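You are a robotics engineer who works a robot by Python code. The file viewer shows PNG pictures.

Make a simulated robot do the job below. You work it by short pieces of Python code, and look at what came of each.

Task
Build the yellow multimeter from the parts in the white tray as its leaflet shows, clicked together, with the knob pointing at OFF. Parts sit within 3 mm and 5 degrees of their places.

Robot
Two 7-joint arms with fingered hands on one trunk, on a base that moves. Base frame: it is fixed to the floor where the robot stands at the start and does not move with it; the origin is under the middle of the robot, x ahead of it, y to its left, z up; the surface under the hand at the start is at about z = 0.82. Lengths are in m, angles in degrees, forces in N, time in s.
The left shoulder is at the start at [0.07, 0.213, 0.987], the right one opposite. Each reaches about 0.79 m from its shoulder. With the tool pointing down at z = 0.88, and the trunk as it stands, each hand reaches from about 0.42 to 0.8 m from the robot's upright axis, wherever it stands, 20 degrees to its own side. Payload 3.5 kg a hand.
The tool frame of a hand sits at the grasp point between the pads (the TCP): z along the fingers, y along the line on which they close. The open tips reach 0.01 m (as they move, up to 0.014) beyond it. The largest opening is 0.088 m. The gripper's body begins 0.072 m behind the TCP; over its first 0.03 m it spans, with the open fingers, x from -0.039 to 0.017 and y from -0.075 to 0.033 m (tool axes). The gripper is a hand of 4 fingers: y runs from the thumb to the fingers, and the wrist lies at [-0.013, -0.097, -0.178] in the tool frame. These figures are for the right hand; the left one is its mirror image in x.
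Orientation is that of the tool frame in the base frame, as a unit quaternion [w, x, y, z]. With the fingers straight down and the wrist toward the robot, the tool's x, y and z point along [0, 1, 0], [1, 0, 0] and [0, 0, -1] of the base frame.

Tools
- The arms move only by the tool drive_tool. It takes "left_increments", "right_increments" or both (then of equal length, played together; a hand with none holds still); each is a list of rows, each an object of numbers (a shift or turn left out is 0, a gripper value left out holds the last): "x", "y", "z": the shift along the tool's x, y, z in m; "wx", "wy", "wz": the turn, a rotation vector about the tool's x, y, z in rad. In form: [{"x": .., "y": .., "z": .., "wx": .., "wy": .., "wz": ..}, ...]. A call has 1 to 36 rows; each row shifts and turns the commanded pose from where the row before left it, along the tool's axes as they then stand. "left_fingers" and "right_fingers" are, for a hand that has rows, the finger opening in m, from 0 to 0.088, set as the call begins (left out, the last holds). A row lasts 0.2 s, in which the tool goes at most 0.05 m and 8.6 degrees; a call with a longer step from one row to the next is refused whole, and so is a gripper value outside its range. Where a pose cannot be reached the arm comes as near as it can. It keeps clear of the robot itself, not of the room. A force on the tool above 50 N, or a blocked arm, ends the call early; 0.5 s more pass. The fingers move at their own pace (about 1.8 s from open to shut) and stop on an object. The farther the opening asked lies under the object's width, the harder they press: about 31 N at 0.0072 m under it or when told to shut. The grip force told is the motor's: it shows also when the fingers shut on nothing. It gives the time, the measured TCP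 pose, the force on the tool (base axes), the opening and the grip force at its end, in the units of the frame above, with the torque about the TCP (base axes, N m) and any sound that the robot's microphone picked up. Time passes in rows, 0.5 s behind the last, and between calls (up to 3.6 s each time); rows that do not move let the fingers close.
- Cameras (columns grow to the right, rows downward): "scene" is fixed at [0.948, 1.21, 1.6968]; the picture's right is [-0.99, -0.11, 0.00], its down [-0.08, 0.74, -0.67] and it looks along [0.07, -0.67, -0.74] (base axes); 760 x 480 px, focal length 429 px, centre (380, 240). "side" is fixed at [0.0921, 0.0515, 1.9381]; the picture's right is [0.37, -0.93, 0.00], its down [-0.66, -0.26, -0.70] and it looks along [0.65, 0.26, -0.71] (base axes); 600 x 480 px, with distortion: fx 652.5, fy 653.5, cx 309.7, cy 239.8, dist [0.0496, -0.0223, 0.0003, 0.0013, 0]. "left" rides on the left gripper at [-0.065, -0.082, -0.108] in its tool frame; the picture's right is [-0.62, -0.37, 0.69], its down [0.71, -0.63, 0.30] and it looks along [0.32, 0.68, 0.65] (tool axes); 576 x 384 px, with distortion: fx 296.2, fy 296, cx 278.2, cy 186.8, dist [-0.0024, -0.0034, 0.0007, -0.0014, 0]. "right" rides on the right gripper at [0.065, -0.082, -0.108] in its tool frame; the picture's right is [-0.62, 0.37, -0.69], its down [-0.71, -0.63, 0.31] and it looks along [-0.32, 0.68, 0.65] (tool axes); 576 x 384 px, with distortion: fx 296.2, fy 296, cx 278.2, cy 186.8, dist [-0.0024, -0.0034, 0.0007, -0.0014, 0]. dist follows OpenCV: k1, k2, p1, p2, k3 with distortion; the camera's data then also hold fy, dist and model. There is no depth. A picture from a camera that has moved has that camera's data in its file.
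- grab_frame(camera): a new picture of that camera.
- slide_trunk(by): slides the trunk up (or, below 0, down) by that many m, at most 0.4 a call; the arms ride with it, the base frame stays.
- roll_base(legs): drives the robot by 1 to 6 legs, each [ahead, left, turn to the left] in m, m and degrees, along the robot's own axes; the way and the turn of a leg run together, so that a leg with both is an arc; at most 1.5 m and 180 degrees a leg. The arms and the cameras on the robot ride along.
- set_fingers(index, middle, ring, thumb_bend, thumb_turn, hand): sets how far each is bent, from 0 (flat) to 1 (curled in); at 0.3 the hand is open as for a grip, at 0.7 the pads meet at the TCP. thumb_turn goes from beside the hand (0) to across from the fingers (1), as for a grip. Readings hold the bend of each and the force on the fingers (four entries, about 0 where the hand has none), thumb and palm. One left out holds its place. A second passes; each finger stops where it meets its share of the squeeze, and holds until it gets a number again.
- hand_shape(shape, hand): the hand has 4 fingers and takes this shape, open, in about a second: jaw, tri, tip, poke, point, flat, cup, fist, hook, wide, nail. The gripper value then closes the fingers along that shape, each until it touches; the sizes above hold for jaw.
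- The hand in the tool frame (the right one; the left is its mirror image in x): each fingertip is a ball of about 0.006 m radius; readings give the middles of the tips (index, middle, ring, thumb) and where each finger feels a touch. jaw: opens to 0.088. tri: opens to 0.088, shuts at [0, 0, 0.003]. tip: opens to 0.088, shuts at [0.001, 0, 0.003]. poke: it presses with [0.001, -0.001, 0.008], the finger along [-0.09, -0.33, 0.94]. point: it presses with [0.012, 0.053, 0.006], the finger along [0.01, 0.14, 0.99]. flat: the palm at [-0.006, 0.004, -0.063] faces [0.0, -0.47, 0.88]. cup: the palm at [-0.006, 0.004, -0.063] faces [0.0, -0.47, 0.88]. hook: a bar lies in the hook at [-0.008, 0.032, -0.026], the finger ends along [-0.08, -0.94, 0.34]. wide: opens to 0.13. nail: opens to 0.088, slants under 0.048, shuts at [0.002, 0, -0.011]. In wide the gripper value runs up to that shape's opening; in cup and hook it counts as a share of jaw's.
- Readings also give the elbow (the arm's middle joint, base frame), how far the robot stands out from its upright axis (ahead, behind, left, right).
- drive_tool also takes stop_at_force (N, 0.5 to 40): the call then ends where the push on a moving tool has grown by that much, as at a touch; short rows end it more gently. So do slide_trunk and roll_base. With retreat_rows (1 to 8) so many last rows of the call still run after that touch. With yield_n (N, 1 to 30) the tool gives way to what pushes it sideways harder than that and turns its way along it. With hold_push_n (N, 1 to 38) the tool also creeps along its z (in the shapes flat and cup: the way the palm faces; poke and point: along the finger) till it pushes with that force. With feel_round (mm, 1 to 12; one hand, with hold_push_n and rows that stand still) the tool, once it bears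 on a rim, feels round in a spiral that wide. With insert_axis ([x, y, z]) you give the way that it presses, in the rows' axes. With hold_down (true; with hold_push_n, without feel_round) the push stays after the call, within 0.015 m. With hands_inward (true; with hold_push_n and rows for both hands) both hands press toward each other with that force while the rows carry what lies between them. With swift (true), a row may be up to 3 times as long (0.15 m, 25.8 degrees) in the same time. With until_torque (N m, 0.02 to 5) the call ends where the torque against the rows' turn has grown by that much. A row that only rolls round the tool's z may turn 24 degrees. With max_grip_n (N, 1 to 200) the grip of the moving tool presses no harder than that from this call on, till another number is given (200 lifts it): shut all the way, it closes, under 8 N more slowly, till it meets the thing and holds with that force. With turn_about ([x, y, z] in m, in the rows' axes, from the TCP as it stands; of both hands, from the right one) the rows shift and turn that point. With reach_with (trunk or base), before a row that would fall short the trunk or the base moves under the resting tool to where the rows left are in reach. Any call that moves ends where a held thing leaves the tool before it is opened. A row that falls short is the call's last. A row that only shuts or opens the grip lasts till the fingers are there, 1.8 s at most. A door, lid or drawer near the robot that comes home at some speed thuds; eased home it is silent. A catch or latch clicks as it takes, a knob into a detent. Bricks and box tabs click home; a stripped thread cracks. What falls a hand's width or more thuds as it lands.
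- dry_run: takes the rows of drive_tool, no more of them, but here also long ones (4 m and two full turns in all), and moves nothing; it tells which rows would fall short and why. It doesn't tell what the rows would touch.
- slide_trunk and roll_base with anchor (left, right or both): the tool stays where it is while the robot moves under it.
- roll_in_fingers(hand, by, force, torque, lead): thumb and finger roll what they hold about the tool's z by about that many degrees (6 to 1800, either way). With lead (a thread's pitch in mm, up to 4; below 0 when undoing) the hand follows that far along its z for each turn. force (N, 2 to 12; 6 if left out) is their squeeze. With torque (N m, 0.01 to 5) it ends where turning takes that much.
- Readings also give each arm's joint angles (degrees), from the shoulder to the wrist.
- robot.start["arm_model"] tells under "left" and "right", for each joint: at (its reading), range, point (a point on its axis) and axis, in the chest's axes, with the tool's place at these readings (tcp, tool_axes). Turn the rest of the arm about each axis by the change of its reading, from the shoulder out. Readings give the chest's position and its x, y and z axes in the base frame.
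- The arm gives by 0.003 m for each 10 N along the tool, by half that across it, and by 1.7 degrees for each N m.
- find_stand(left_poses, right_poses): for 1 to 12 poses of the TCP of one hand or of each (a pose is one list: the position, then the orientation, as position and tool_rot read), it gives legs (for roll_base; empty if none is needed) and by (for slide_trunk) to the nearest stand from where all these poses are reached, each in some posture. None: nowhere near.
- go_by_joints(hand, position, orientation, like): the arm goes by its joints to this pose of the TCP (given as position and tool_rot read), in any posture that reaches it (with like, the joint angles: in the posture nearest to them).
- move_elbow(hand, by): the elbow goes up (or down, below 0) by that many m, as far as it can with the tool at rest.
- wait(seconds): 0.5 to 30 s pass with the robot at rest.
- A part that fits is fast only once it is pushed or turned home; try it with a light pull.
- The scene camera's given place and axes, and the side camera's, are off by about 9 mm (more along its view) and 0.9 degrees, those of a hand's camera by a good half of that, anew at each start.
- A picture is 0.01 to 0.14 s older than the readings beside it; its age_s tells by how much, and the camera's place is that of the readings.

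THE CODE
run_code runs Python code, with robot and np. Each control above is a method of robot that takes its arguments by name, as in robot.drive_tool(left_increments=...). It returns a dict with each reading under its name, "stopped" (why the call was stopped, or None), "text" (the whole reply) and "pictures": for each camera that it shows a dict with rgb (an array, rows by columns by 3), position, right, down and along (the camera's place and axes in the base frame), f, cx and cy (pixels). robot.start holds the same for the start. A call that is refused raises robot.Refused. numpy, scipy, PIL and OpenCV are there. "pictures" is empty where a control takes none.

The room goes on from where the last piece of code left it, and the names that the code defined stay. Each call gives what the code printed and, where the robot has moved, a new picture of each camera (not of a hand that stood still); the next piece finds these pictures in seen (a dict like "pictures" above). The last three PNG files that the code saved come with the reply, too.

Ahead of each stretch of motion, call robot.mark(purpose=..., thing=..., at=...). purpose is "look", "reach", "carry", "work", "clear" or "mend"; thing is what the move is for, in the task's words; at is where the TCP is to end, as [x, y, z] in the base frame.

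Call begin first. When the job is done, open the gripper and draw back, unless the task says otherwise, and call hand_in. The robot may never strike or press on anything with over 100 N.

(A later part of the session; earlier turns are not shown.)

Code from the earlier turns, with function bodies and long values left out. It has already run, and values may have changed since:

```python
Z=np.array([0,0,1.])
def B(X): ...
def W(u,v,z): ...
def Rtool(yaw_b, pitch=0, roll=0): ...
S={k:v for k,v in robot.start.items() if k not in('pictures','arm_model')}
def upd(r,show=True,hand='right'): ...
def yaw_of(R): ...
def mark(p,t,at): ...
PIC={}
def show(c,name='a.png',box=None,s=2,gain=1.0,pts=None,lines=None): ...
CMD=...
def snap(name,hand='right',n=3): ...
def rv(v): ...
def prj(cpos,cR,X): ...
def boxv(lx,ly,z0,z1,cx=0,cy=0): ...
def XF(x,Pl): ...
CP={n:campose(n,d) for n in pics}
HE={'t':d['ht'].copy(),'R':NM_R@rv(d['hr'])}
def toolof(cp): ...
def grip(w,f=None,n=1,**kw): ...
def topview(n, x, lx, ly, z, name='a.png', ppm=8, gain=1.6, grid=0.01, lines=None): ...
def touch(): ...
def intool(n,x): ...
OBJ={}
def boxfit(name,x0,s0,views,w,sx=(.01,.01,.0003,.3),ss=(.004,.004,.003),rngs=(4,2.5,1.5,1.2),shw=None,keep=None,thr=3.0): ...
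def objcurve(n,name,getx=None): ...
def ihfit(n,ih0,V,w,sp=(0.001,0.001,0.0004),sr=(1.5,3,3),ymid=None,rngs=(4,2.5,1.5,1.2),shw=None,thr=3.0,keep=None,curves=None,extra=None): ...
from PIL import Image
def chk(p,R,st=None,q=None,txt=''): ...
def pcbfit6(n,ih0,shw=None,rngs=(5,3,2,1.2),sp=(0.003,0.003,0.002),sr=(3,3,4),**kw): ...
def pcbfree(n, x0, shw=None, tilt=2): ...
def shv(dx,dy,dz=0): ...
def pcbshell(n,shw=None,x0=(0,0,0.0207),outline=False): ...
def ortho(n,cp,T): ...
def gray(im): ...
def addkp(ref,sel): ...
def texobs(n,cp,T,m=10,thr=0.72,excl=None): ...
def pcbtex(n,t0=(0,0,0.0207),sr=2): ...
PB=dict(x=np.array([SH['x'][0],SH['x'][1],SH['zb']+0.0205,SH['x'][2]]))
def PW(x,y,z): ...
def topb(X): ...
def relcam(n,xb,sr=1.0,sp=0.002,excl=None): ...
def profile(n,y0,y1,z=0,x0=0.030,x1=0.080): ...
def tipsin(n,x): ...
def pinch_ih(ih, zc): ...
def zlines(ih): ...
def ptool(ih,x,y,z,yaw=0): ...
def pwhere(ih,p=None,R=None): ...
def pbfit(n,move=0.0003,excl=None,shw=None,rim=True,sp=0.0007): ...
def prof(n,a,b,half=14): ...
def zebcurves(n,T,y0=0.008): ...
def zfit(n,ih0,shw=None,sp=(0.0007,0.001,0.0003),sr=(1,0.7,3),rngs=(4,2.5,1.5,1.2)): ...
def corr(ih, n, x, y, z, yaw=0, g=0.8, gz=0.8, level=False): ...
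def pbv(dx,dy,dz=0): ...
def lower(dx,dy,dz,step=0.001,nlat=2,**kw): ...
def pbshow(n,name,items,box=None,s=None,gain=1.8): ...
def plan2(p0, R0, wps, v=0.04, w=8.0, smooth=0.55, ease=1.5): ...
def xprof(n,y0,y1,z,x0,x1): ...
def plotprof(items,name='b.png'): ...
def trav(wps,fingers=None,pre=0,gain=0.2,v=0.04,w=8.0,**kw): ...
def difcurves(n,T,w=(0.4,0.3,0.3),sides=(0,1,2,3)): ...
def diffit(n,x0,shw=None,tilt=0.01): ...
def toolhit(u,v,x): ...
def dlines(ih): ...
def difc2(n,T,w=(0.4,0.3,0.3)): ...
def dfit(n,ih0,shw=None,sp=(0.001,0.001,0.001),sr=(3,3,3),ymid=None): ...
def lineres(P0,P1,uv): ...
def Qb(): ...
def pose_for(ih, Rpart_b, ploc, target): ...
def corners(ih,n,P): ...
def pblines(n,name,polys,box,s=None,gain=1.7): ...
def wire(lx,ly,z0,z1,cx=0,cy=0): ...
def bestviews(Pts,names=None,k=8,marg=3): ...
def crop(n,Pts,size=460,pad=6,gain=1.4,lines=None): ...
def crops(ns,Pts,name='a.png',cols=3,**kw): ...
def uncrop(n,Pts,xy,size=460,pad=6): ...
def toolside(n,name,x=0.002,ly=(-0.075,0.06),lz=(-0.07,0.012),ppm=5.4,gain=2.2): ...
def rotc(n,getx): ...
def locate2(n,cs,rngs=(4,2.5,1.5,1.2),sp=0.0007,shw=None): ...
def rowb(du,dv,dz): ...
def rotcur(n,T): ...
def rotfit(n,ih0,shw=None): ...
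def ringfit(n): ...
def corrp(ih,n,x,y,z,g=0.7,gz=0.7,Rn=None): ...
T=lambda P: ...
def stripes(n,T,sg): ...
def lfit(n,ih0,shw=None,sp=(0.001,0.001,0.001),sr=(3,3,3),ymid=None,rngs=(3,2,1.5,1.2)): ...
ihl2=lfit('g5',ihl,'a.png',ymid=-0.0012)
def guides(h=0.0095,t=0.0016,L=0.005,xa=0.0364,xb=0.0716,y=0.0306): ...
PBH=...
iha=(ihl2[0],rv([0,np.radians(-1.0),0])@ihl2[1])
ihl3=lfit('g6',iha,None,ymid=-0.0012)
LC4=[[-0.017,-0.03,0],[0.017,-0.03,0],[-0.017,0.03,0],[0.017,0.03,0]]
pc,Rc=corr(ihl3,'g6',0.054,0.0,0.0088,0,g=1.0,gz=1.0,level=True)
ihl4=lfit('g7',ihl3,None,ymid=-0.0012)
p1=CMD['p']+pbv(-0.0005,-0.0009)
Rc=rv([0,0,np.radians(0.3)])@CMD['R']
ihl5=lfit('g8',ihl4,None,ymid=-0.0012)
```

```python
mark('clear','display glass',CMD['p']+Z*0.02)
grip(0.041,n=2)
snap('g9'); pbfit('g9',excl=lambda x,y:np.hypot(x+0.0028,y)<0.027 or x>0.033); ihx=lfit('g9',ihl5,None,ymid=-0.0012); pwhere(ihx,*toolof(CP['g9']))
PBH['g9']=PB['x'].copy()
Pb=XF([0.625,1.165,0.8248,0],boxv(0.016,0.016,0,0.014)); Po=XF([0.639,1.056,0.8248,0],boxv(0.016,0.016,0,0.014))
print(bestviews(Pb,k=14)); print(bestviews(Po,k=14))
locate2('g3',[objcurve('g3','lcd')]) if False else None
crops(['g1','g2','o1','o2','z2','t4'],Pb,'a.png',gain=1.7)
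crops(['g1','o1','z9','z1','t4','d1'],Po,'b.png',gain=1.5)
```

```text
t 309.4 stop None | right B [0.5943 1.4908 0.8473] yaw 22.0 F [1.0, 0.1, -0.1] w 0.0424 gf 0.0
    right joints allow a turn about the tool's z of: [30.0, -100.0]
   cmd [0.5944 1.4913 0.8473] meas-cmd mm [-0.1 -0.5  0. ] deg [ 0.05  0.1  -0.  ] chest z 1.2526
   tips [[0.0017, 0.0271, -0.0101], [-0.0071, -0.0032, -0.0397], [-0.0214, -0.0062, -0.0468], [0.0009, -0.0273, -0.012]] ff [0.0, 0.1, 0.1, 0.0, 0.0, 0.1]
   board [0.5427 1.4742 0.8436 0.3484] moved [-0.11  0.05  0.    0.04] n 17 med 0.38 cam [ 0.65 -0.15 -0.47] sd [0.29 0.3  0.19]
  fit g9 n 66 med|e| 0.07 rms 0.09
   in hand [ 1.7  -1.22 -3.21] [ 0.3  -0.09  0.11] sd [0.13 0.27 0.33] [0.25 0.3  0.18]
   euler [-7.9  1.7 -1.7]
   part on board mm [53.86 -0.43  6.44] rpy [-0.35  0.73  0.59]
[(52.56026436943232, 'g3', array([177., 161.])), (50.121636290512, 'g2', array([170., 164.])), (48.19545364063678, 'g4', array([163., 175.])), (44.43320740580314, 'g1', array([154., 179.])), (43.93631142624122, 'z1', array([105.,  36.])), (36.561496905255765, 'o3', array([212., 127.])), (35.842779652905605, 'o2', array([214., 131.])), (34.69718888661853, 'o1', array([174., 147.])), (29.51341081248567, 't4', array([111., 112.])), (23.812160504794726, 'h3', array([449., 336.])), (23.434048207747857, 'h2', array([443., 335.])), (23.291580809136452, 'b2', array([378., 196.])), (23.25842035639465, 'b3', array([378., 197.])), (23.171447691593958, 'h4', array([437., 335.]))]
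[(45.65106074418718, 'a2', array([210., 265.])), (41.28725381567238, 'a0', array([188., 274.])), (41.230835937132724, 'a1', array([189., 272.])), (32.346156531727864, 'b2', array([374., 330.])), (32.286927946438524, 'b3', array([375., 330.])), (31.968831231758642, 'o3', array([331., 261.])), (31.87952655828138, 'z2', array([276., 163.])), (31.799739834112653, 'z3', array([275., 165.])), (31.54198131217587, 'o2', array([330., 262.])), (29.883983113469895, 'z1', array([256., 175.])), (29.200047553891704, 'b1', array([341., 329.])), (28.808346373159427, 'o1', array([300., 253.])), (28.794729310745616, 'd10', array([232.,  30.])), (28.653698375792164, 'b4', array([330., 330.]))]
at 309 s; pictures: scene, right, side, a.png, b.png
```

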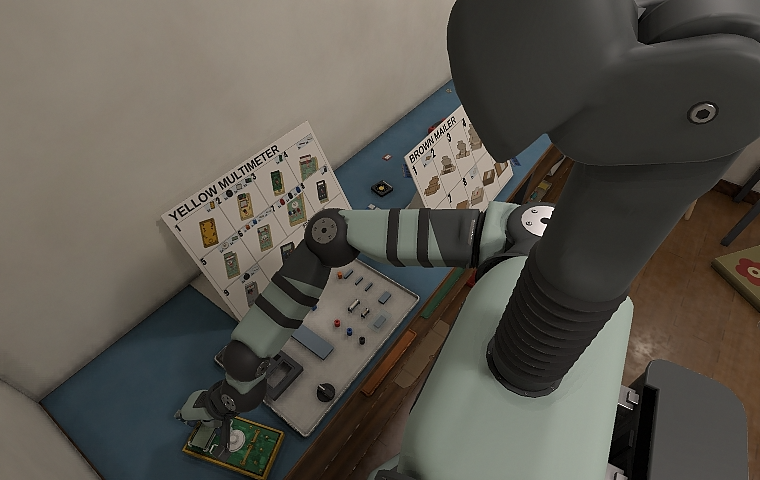

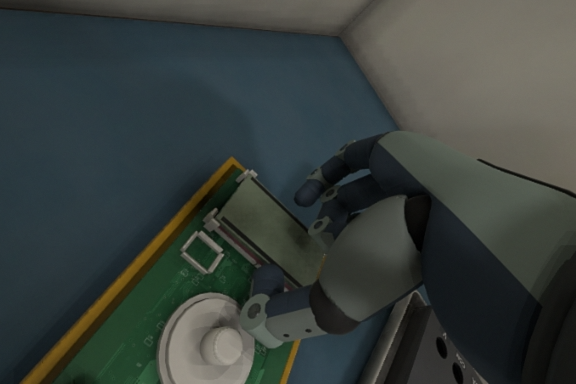

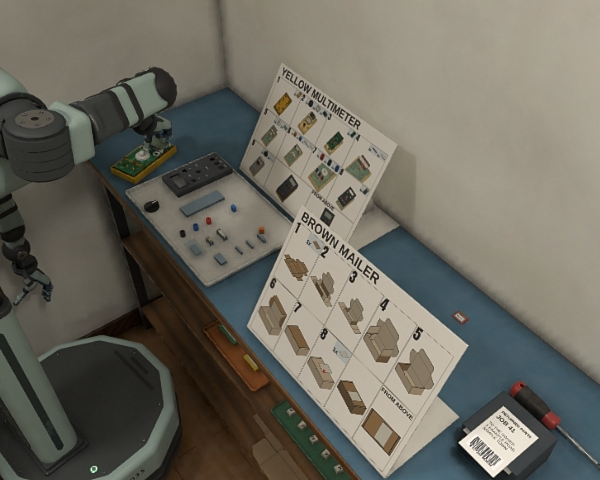

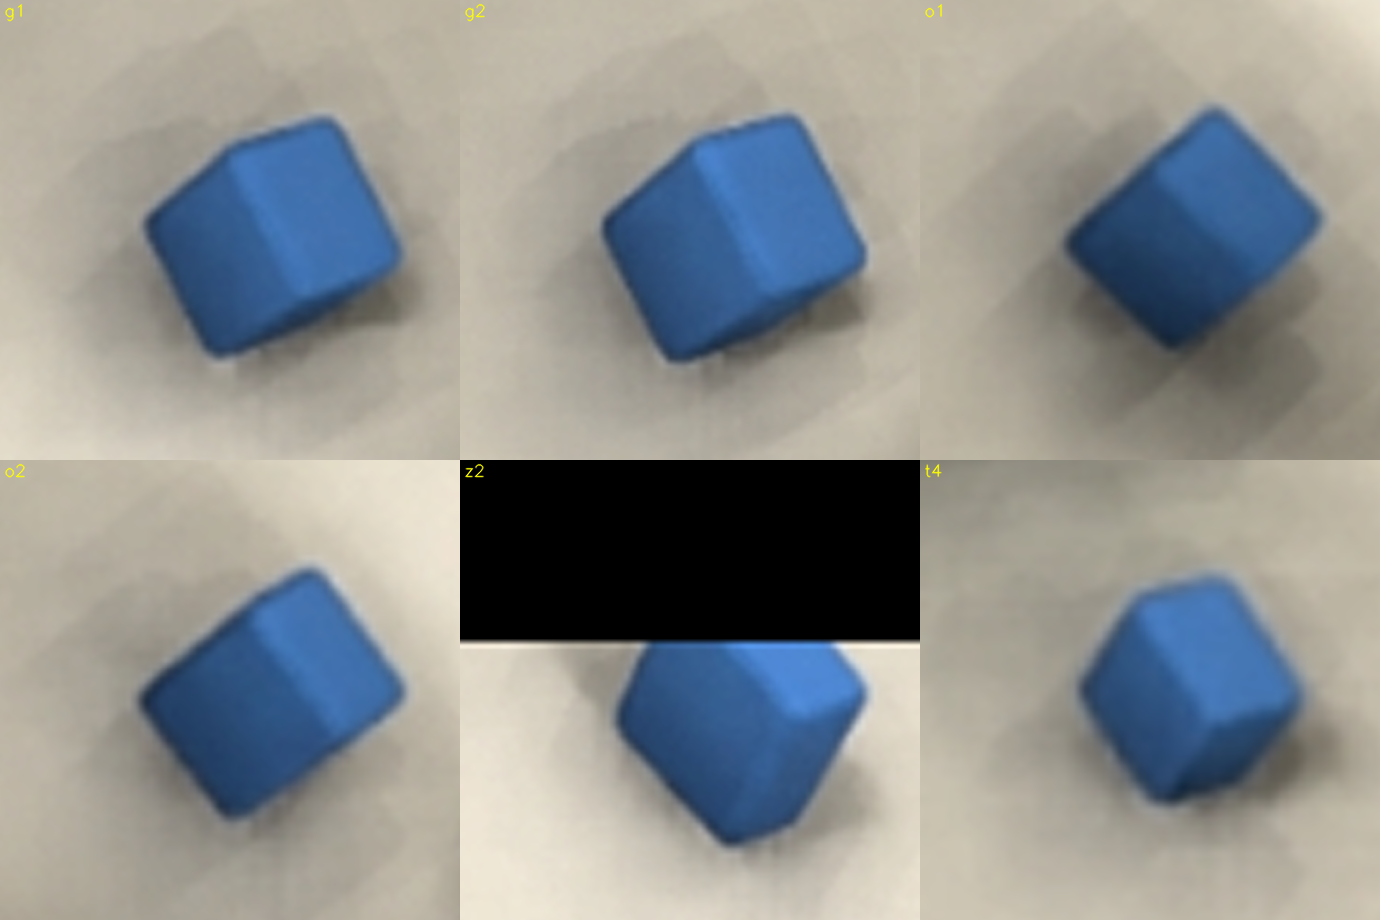

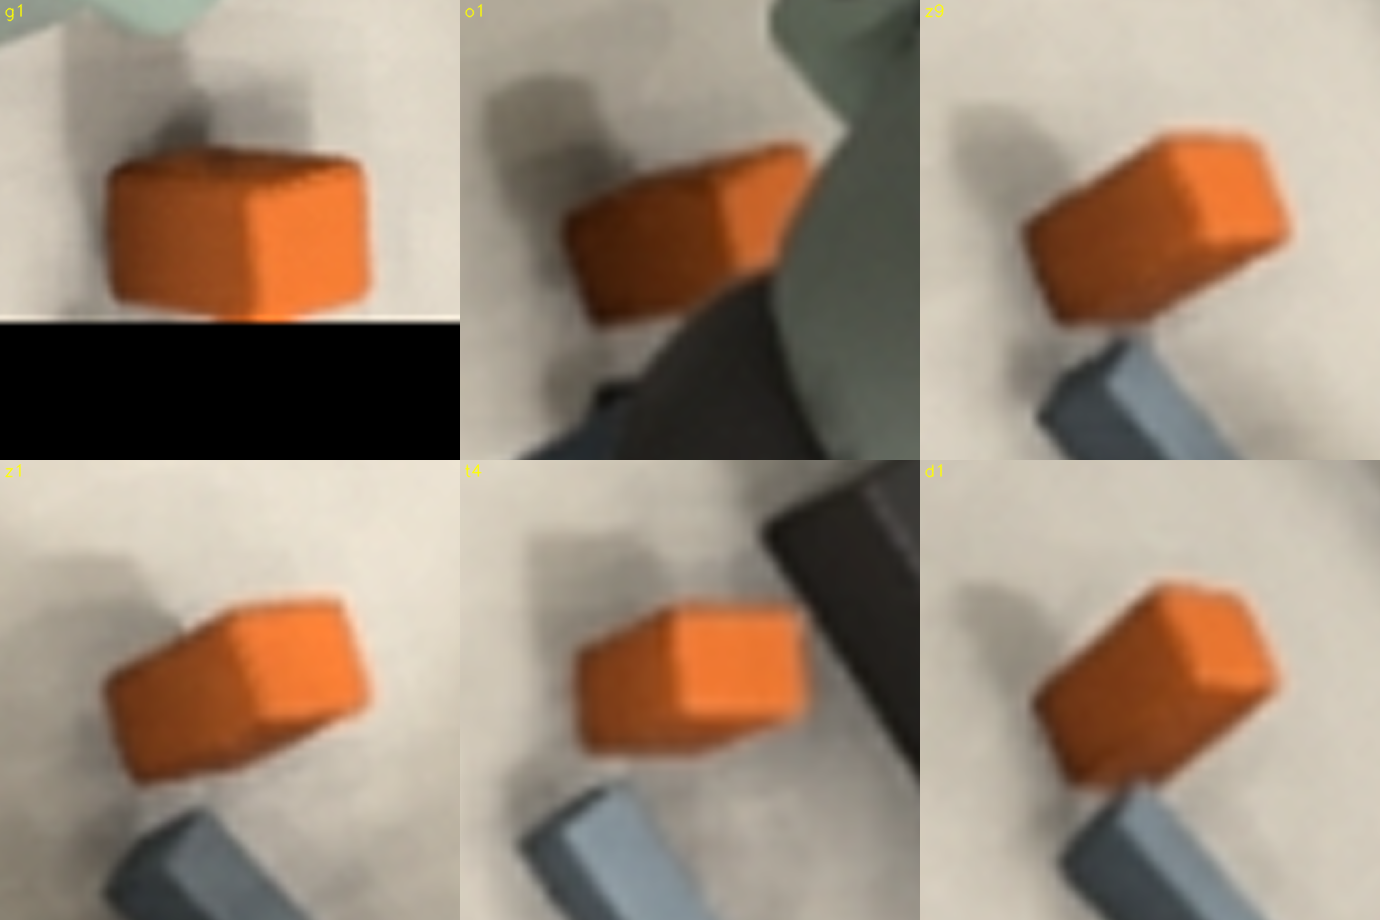

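```python
boxfit('bB',[0.6285,1.162,0.8248,np.radians(-10)],[0.010,0.012,0.015],['g1','g2','o1','o2','z1'],(-0.7,0,0.7),sx=(.01,.01,.0001,.5),rngs=(6,4,2.5,1.5,1.2),shw='a.png')
boxfit('bO',[0.642,1.0555,0.8248,np.radians(50)],[0.010,0.012,0.015],['z9','z1','t4','a2','d1'],(0.7,0,-0.7),sx=(.01,.01,.0001,.5),rngs=(6,4,2.5,1.5,1.2),shw='b.png')
for f in 'ab':
    im=Image.open(f+'.png'); im.resize((1500,300)).save(f+'.png')
```

```text
bB [0.6271 1.1632 0.8249] yaw 1.6 size [ 8.4 11.4 14.9] sd [0.07 0.02 0.09] n 189 med 0.20
bO [0.6388 1.0562 0.8247] yaw 58.7 size [ 8.3 11.  15.1] sd [0.07 0.04 0.08] n 131 med 0.32
at 309 s; pictures: a.png, b.png
```

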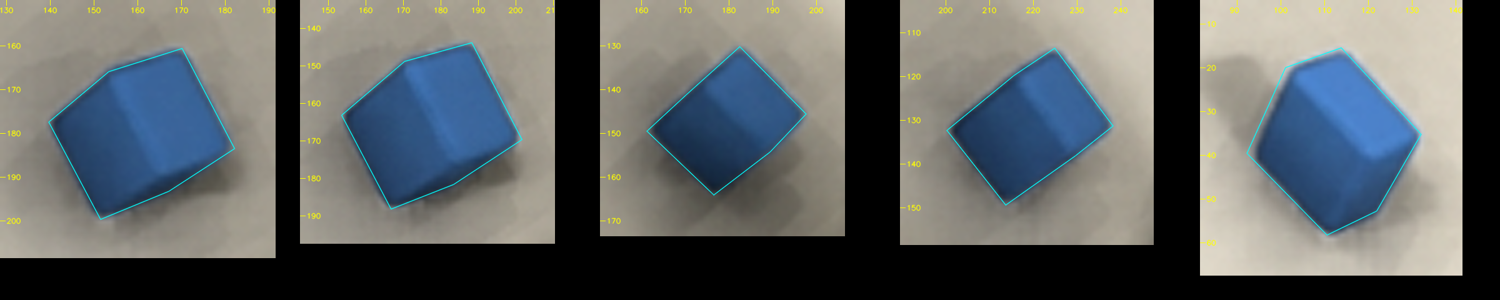

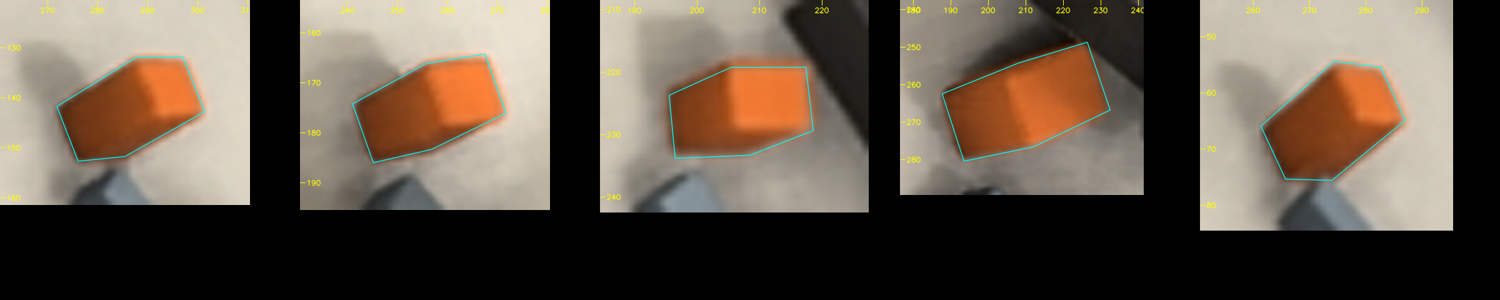

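```python
PBH['d20']=np.array([0.543,1.4747,0.8436,0.3555]); PBH['g8']=np.array([0.5428,1.4742,0.8436,0.3478])
def fr(cx,cy,lx,ly): return np.array([[cx-lx/2,cy-ly/2],[cx+lx/2,cy-ly/2],[cx+lx/2,cy+ly/2],[cx-lx/2,cy+ly/2],[cx-lx/2,cy-ly/2]])
ims=[topview(n,PBH[n],(0.012,0.036),(0.0117,0.0357) if s>0 else (-0.0357,-0.0117),0.003,None,ppm=19,gain=1.8,grid=0.004,lines=[fr(0.024,s*0.0237,0.0097,0.0127)]) for n,s in [('g8',1),('d17',1),('o4',1),('g5',1),('d17',-1),('d20',-1)]]
ims=[i[:450,:450] for i in ims]
Image.fromarray(np.vstack([np.hstack(ims[:3]),np.hstack(ims[3:])])).save('a.png')
```

```text
at 309 s; pictures: a.png
```

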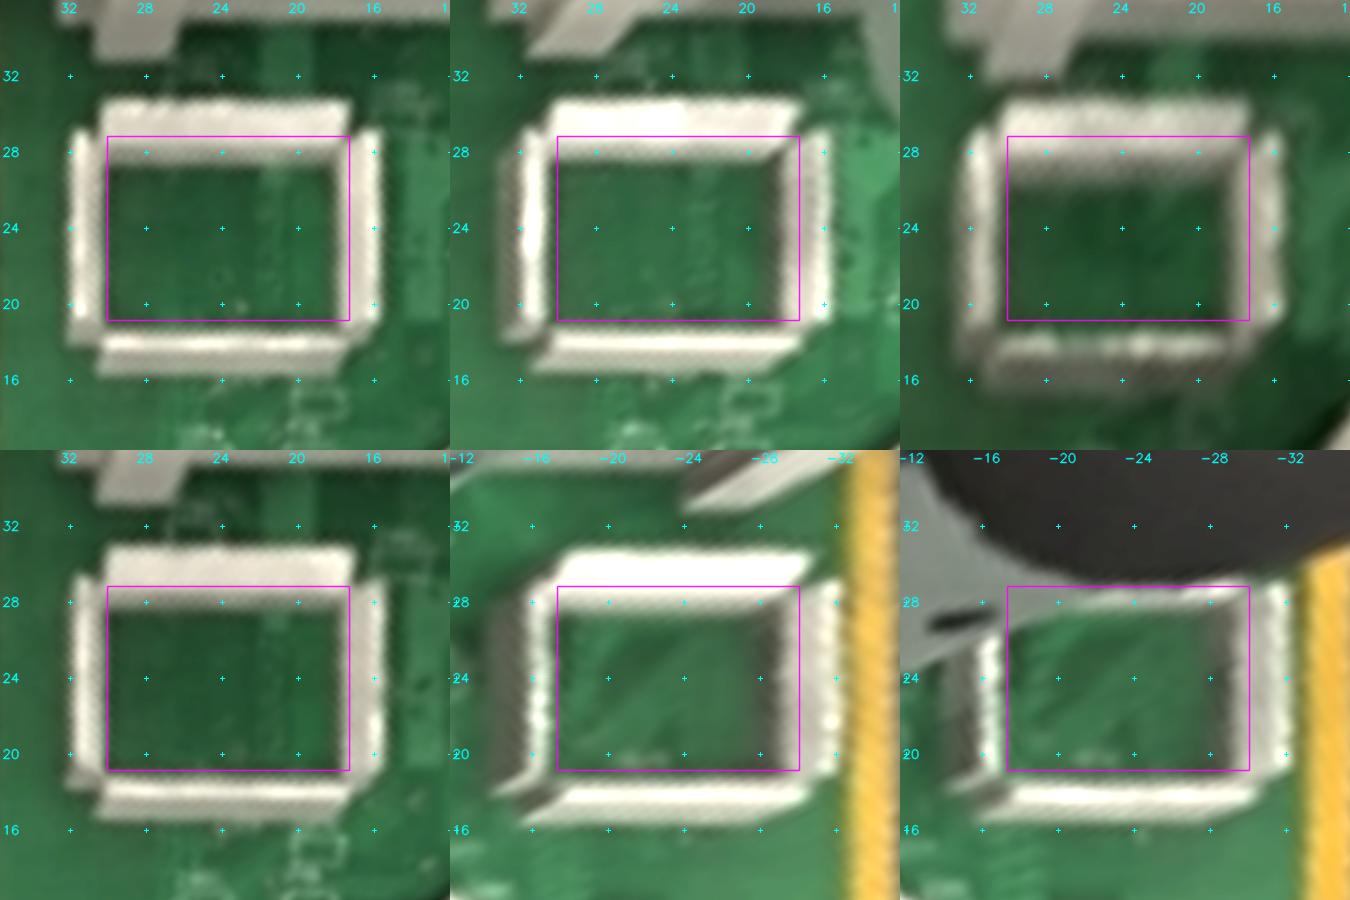

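```python
xo=OBJ['bO']['x']; RO_=Rtool(np.degrees(xo[3])-90); tg=W(xo[0],xo[1],0.8248+0.011+0.003+0.020)-RO_@[0.001,0,0]
wps=[(CMD['p']+Z*0.025,CMD['R'],0.015),(W(0.60,1.44,0.885),Rtool(18)),(W(0.635,1.12,0.878),Rtool(-22)),(tg+Z*0.006,RO_,0.02),(tg,RO_,0.006)]
rows=plan2(CMD['p'],CMD['R'],wps,v=0.042)[0]; print(len(rows), robot.dry_run(right_increments=rows+[dict(z=0.01)]*2)['text'])
chk(tg,RO_); chk(tg-Z*0.02,RO_); chk(PW(0.024,-0.0238,0.014),Rtool(110)); chk(PW(0.024,0.0238,0.014),Rtool(110))
```

```text
17 every row is in reach
right fingertips at the last pose, as now bent (base frame): [[1.103, 0.554, 0.848], [1.082, 0.577, 0.877], [1.068, 0.573, 0.884], [1.078, 0.602, 0.849]]
 [106.  21.  21. 107.  43.  33.  30.] err 0.0mm 0.0deg elbow [0.514 1.025 1.305] wrist [0.549 1.095 1.037]
 [102.  22.  22. 104.  43.  35.  29.] err 0.0mm 0.0deg elbow [0.516 1.023 1.286] wrist [0.549 1.095 1.017]
 [  84.   -4.   54.   61.   21.  -28. -110.] err 0.0mm 0.0deg elbow [0.508 1.166 1.209] wrist [0.618 1.373 1.035]
 [  82.  -11.   57.   53.   24.  -28. -109.] err 0.0mm 0.0deg elbow [0.492 1.203 1.197] wrist [0.602 1.418 1.035]
at 309 s; pictures: scene, side
```

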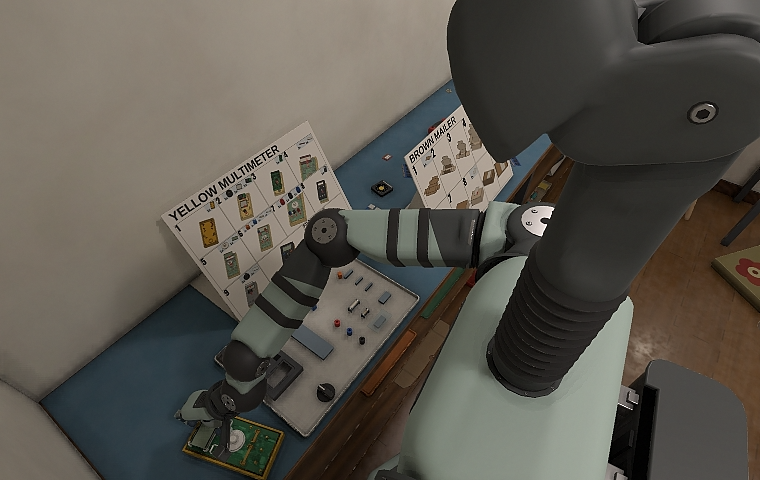

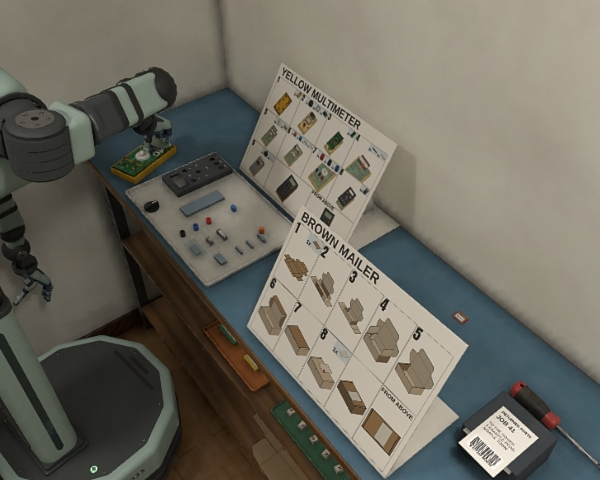

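```python
mark('reach','orange button',tg-Z*0.02)
trav(wps,v=0.042)
r=robot.hand_shape(shape='tip',hand='right'); upd(r)
OBJ['risN']['w']=(-1,0,0)
snap('k1'); locate2('k1',[objcurve('k1','bO'),objcurve('k1','risN')],shw='a.png'); tipsin('k1',xo)
```

```text
t 313.6 stop None | right B [0.6372 1.0552 0.8581] yaw -31.1 F [0.0, -0.2, 0.1] w 0.0424 gf 0.0
    right joints allow a turn about the tool's z of: [200.0, -260.0]
   cmd [0.6382 1.0553 0.8588] meas-cmd mm [-1.1 -0.2 -0.7] deg [0.24 0.08 0.21] chest z 1.2533
t 314.5 stop None | right B [0.6372 1.0552 0.8582] yaw -31.1 F [-0.4, 0.2, 0.6] w 0.0791 gf 0.1
  fit k1 n 43 med|e| 0.23 rms 0.36
   located k1 [-0.35  0.95  0.66] sd [0.09 0.32 0.41] tool [0.6371 1.0562 0.8583]
   tips in part: index [ -0.8 -45.4  30.3] thumb [ 0.1 50.2 31.7] []
at 316 s; pictures: scene, right, side, a.png
```

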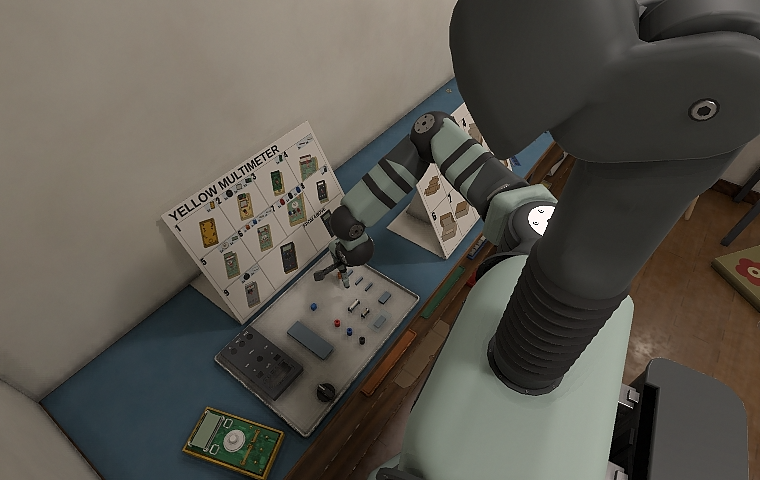

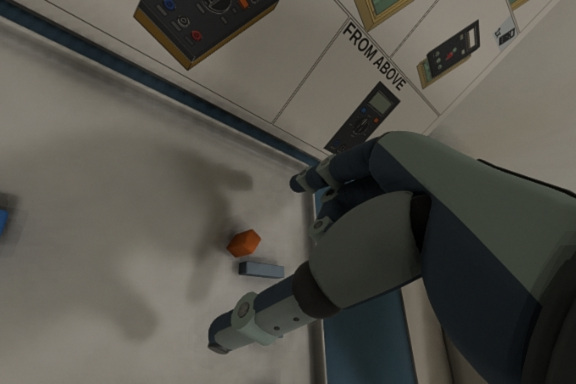

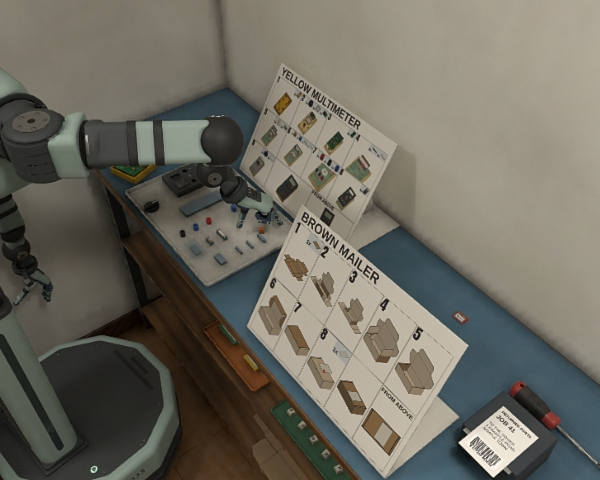

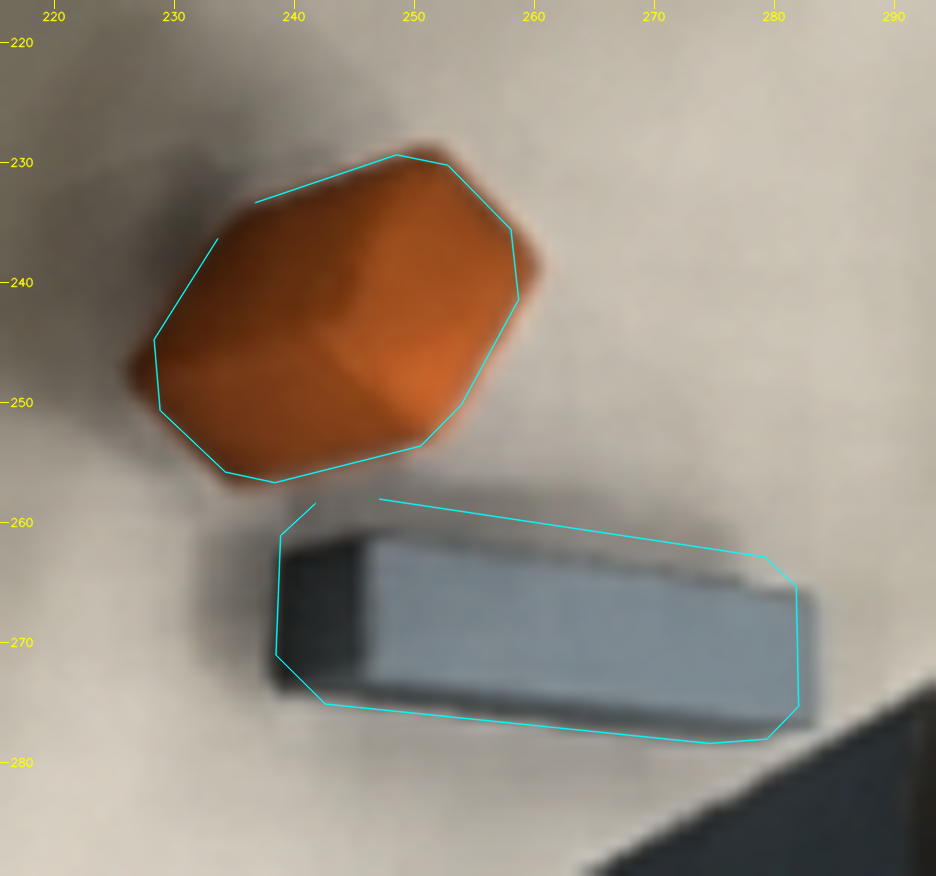

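```python
def descend(n,x,R,zball,w,off=(0.001,0,0),g=0.6,pre=1,v=0.005):
    p,Rs=toolof(CP[n]); e=p-CMD['p']; print('   seen-cmd',(B(e)*1e3).round(1))
    tg=W(x[0],x[1],x[2]+zball+0.0027)-R@np.array(off)-e*[g,g,0.4]
    h=CMD['p'][2]-tg[2]
    trav([(tg+Z*h*0.55,R),(tg,R)],fingers=w,pre=pre,v=v,w=2.5,stop_at_force=2.5,free=False)
descend('k1',xo,RO_,0.0113,0.022,pre=2)
snap('k2'); locate2('k2',[objcurve('k2','bO')],shw='a.png'); tipsin('k2',xo); print(S['right_fingertips'])
```

```text
seen-cmd [-0.9  0.9 -0.3]
t 322.0 stop None | right B [0.6381 1.0547 0.8387] yaw -31.2 F [0.0, -0.1, -1.3] w 0.0229 gf 0.0
    right joints allow a turn about the tool's z of: [210.0, -270.0]
   cmd [0.6388 1.0548 0.8389] meas-cmd mm [-0.7 -0.1 -0.2] deg [0.16 0.16 0.1 ] chest z 1.2533
  fit k2 n 26 med|e| 0.16 rms 0.18
   located k2 [-0.58  0.08 -0.73] sd [0.08 0.39 0.41] tool [0.639  1.0549 0.8383]
   tips in part: index [ -0.4 -18.5  11. ] thumb [-1.2 16.8 11.2] []
[[0.0005, 0.0176, 0.0025], [-0.0071, -0.0032, -0.0397], [-0.0204, -0.006, -0.0459], [-0.0002, -0.0177, 0.0024]]
at 322 s; pictures: scene, right, side, a.png
```

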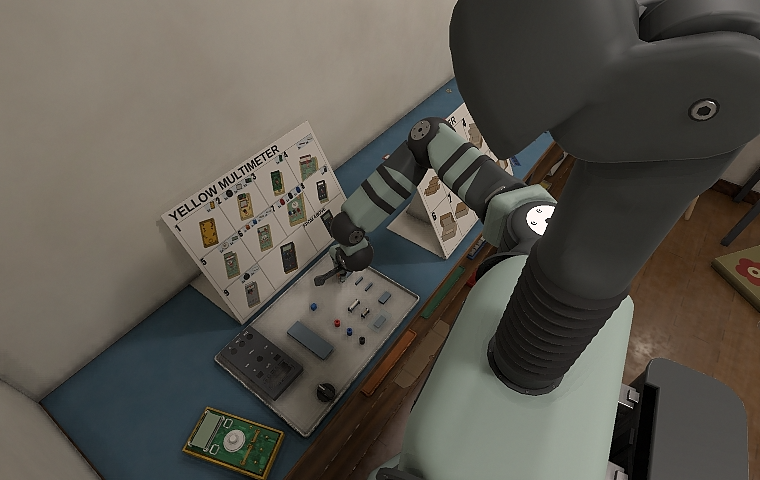

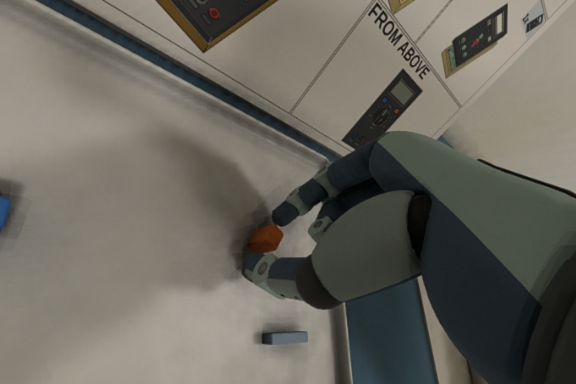

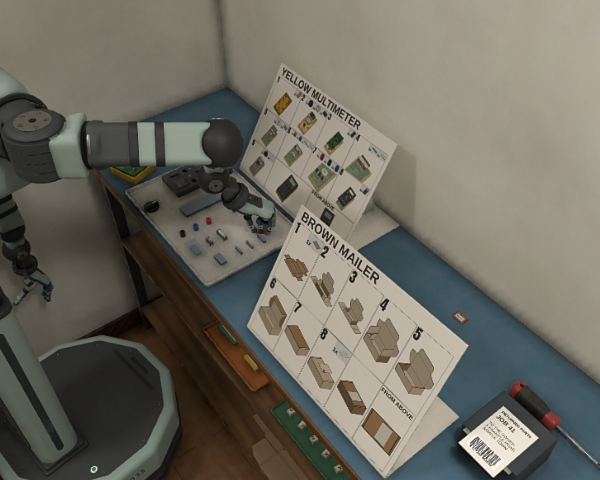

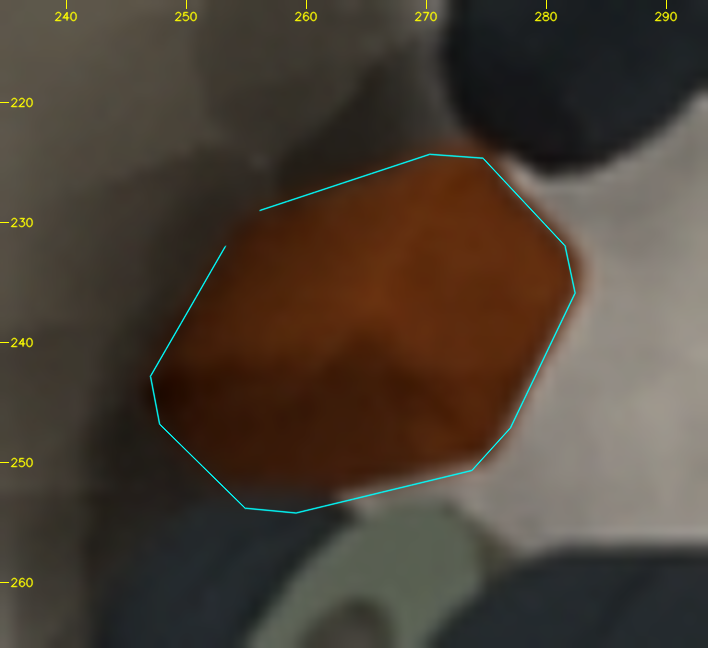

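```python
grip(0.0,5,n=5); print(touch())
snap('k3')
BS=np.array([0.0085,0.0115,0.015]); BV=boxv(BS[0],BS[1],0,BS[2])
ihk=intool('k2',xo); print(ihk[0]*1e3)
def bfit(n,ih0,w,shw=None,ymid=None,sp=(0.001,0.001,0.0005),sr=(3,3,3),rngs=(3,2,1.5,1.2)):
    ih=ihfit(n,ih0,BV,w,sp=sp,sr=sr,rngs=rngs,extra=(lambda d,T:[(T(d,[[0,0,0.011]])[0,1]-ymid)/0.0003]) if ymid is not None else None)
    if shw:
        T=lambda P:prj(HE['t'],HE['R'],np.asarray(P)@ih[1].T+ih[0])
        show(PIC[n],shw,(225,195,305,275),11,2.0,lines=[T(w_) for w_ in wire(BS[0],BS[1],0,BS[2])])
    return ih
tt=np.array(S['right_fingertips']); ym=(tt[0,1]+tt[3,1])/2; print(ym)
ihk=bfit('k3',ihk,(0.7,-0.3,-0.4),'a.png',ymid=ym)
```

```text
t 324.0 stop None | right B [0.6381 1.0548 0.8389] yaw -31.2 F [0.1, -0.3, 1.2] w 0.0104 gf 5.1
    right joints allow a turn about the tool's z of: [210.0, -270.0]
   cmd [0.6388 1.0548 0.8389] meas-cmd mm [-0.7  0.   0. ] deg [0.24 0.08 0.1 ] chest z 1.2533
   tips [[0.001, 0.0085, 0.0029], [-0.0065, -0.0028, -0.0472], [-0.0207, -0.0065, -0.0526], [-0.0001, -0.0105, 0.0017]] ff [4.7, 0.0, 0.0, 0.1, 4.8, 0.1]
['right_touch: [[0.0004, 0.0058, 0.0035], -, -, [0.0001, -0.0072, 0.0026]]']
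[ 0.9641 -0.8951 13.5985]
-0.001
  fit k3 n 8 med|e| 0.22 rms 0.27
   in hand [ 0.62 -0.76 13.24] [-0.06  1.8  -0.  ] sd [0.24 0.38 0.4 ] [2.14 2.86 1.74]
at 324 s; pictures: scene, right, side, a.png
```

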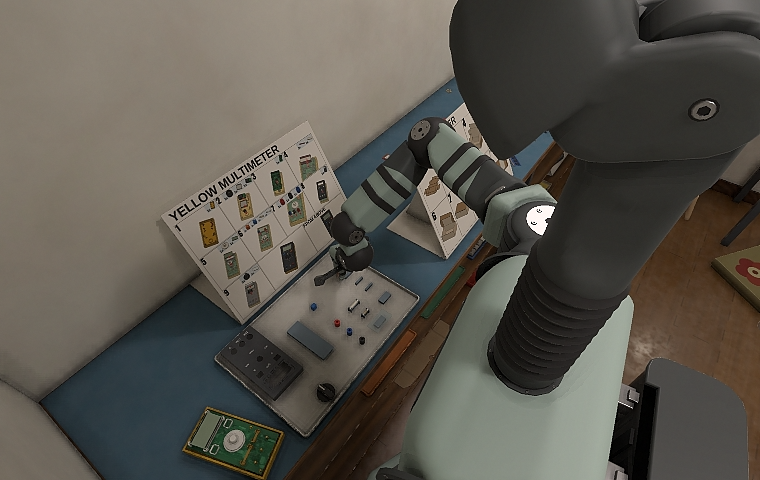

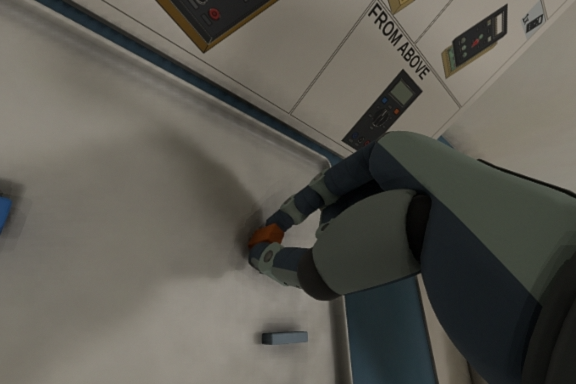

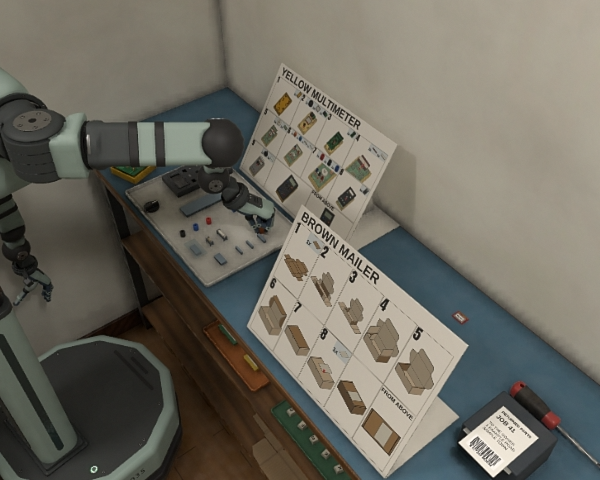

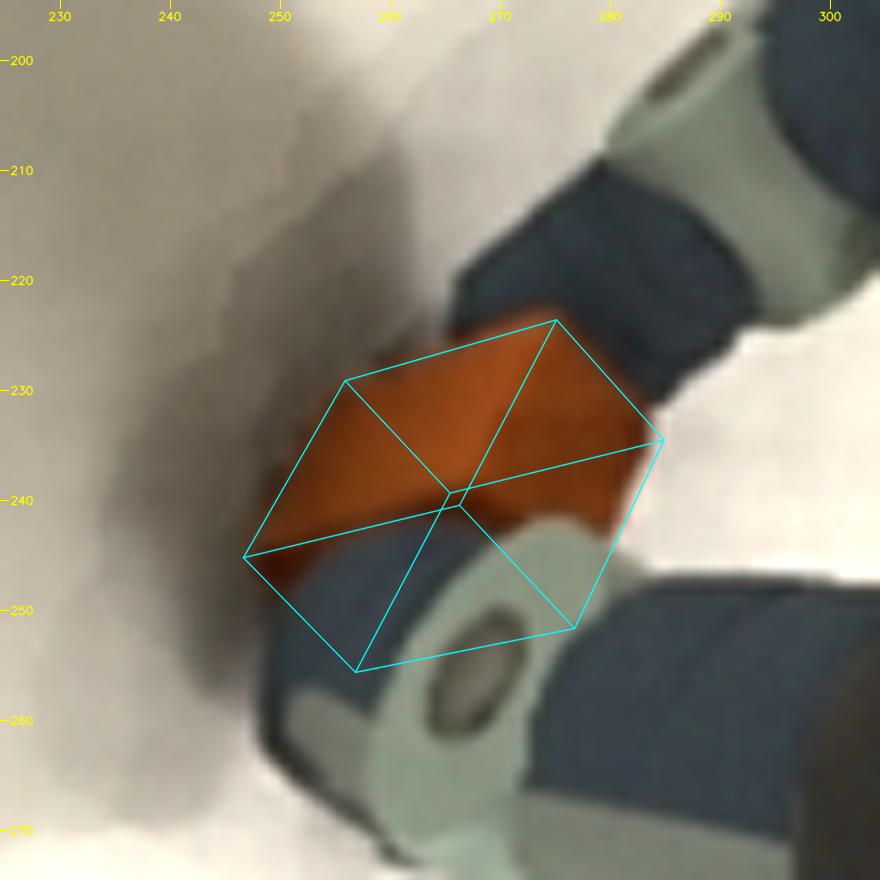

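```python
ihk=intool('k2',xo); ihk=(ihk[0]+[0,0.0001,0],ihk[1])
FR=(0.024,-0.0238); FL=(0.024,0.0238)
hov,Rh=ptool(ihk,FR[0],FR[1],0.0075,180); print(yaw_of(Rh))
mark('carry','orange button',hov-Z*0.0075)
trav([(CMD['p']+Z*0.025,CMD['R'],0.015),(W(0.625,1.13,0.882),Rtool(0)),(W(0.60,1.28,0.887),Rtool(55)),(W(0.578,1.435,0.887),Rtool(103)),(hov+Z*0.012,Rh,0.02),(hov,Rh,0.006)],v=0.04,w=8.2)
snap('k4'); print(touch())
show(PIC['k4'],'a.png',(150,130,380,340),6,1.6)
```

```text
110.05997014629338
t 329.8 stop None | right B [0.575  1.4599 0.8632] yaw 110.0 F [-0.8, 0.1, -0.1] w 0.0104 gf 5.5
    right joints allow a turn about the tool's z of: [120.0, -30.0]
   cmd [0.574  1.4612 0.8647] meas-cmd mm [ 1.  -1.3 -1.5] deg [ 0.2  -0.07 -0.06] chest z 1.2542
['right_touch: [[0.0009, 0.0051, 0.0027], -, -, [0.0004, -0.0068, 0.0014]]']
at 330 s; pictures: scene, right, side, a.png
```

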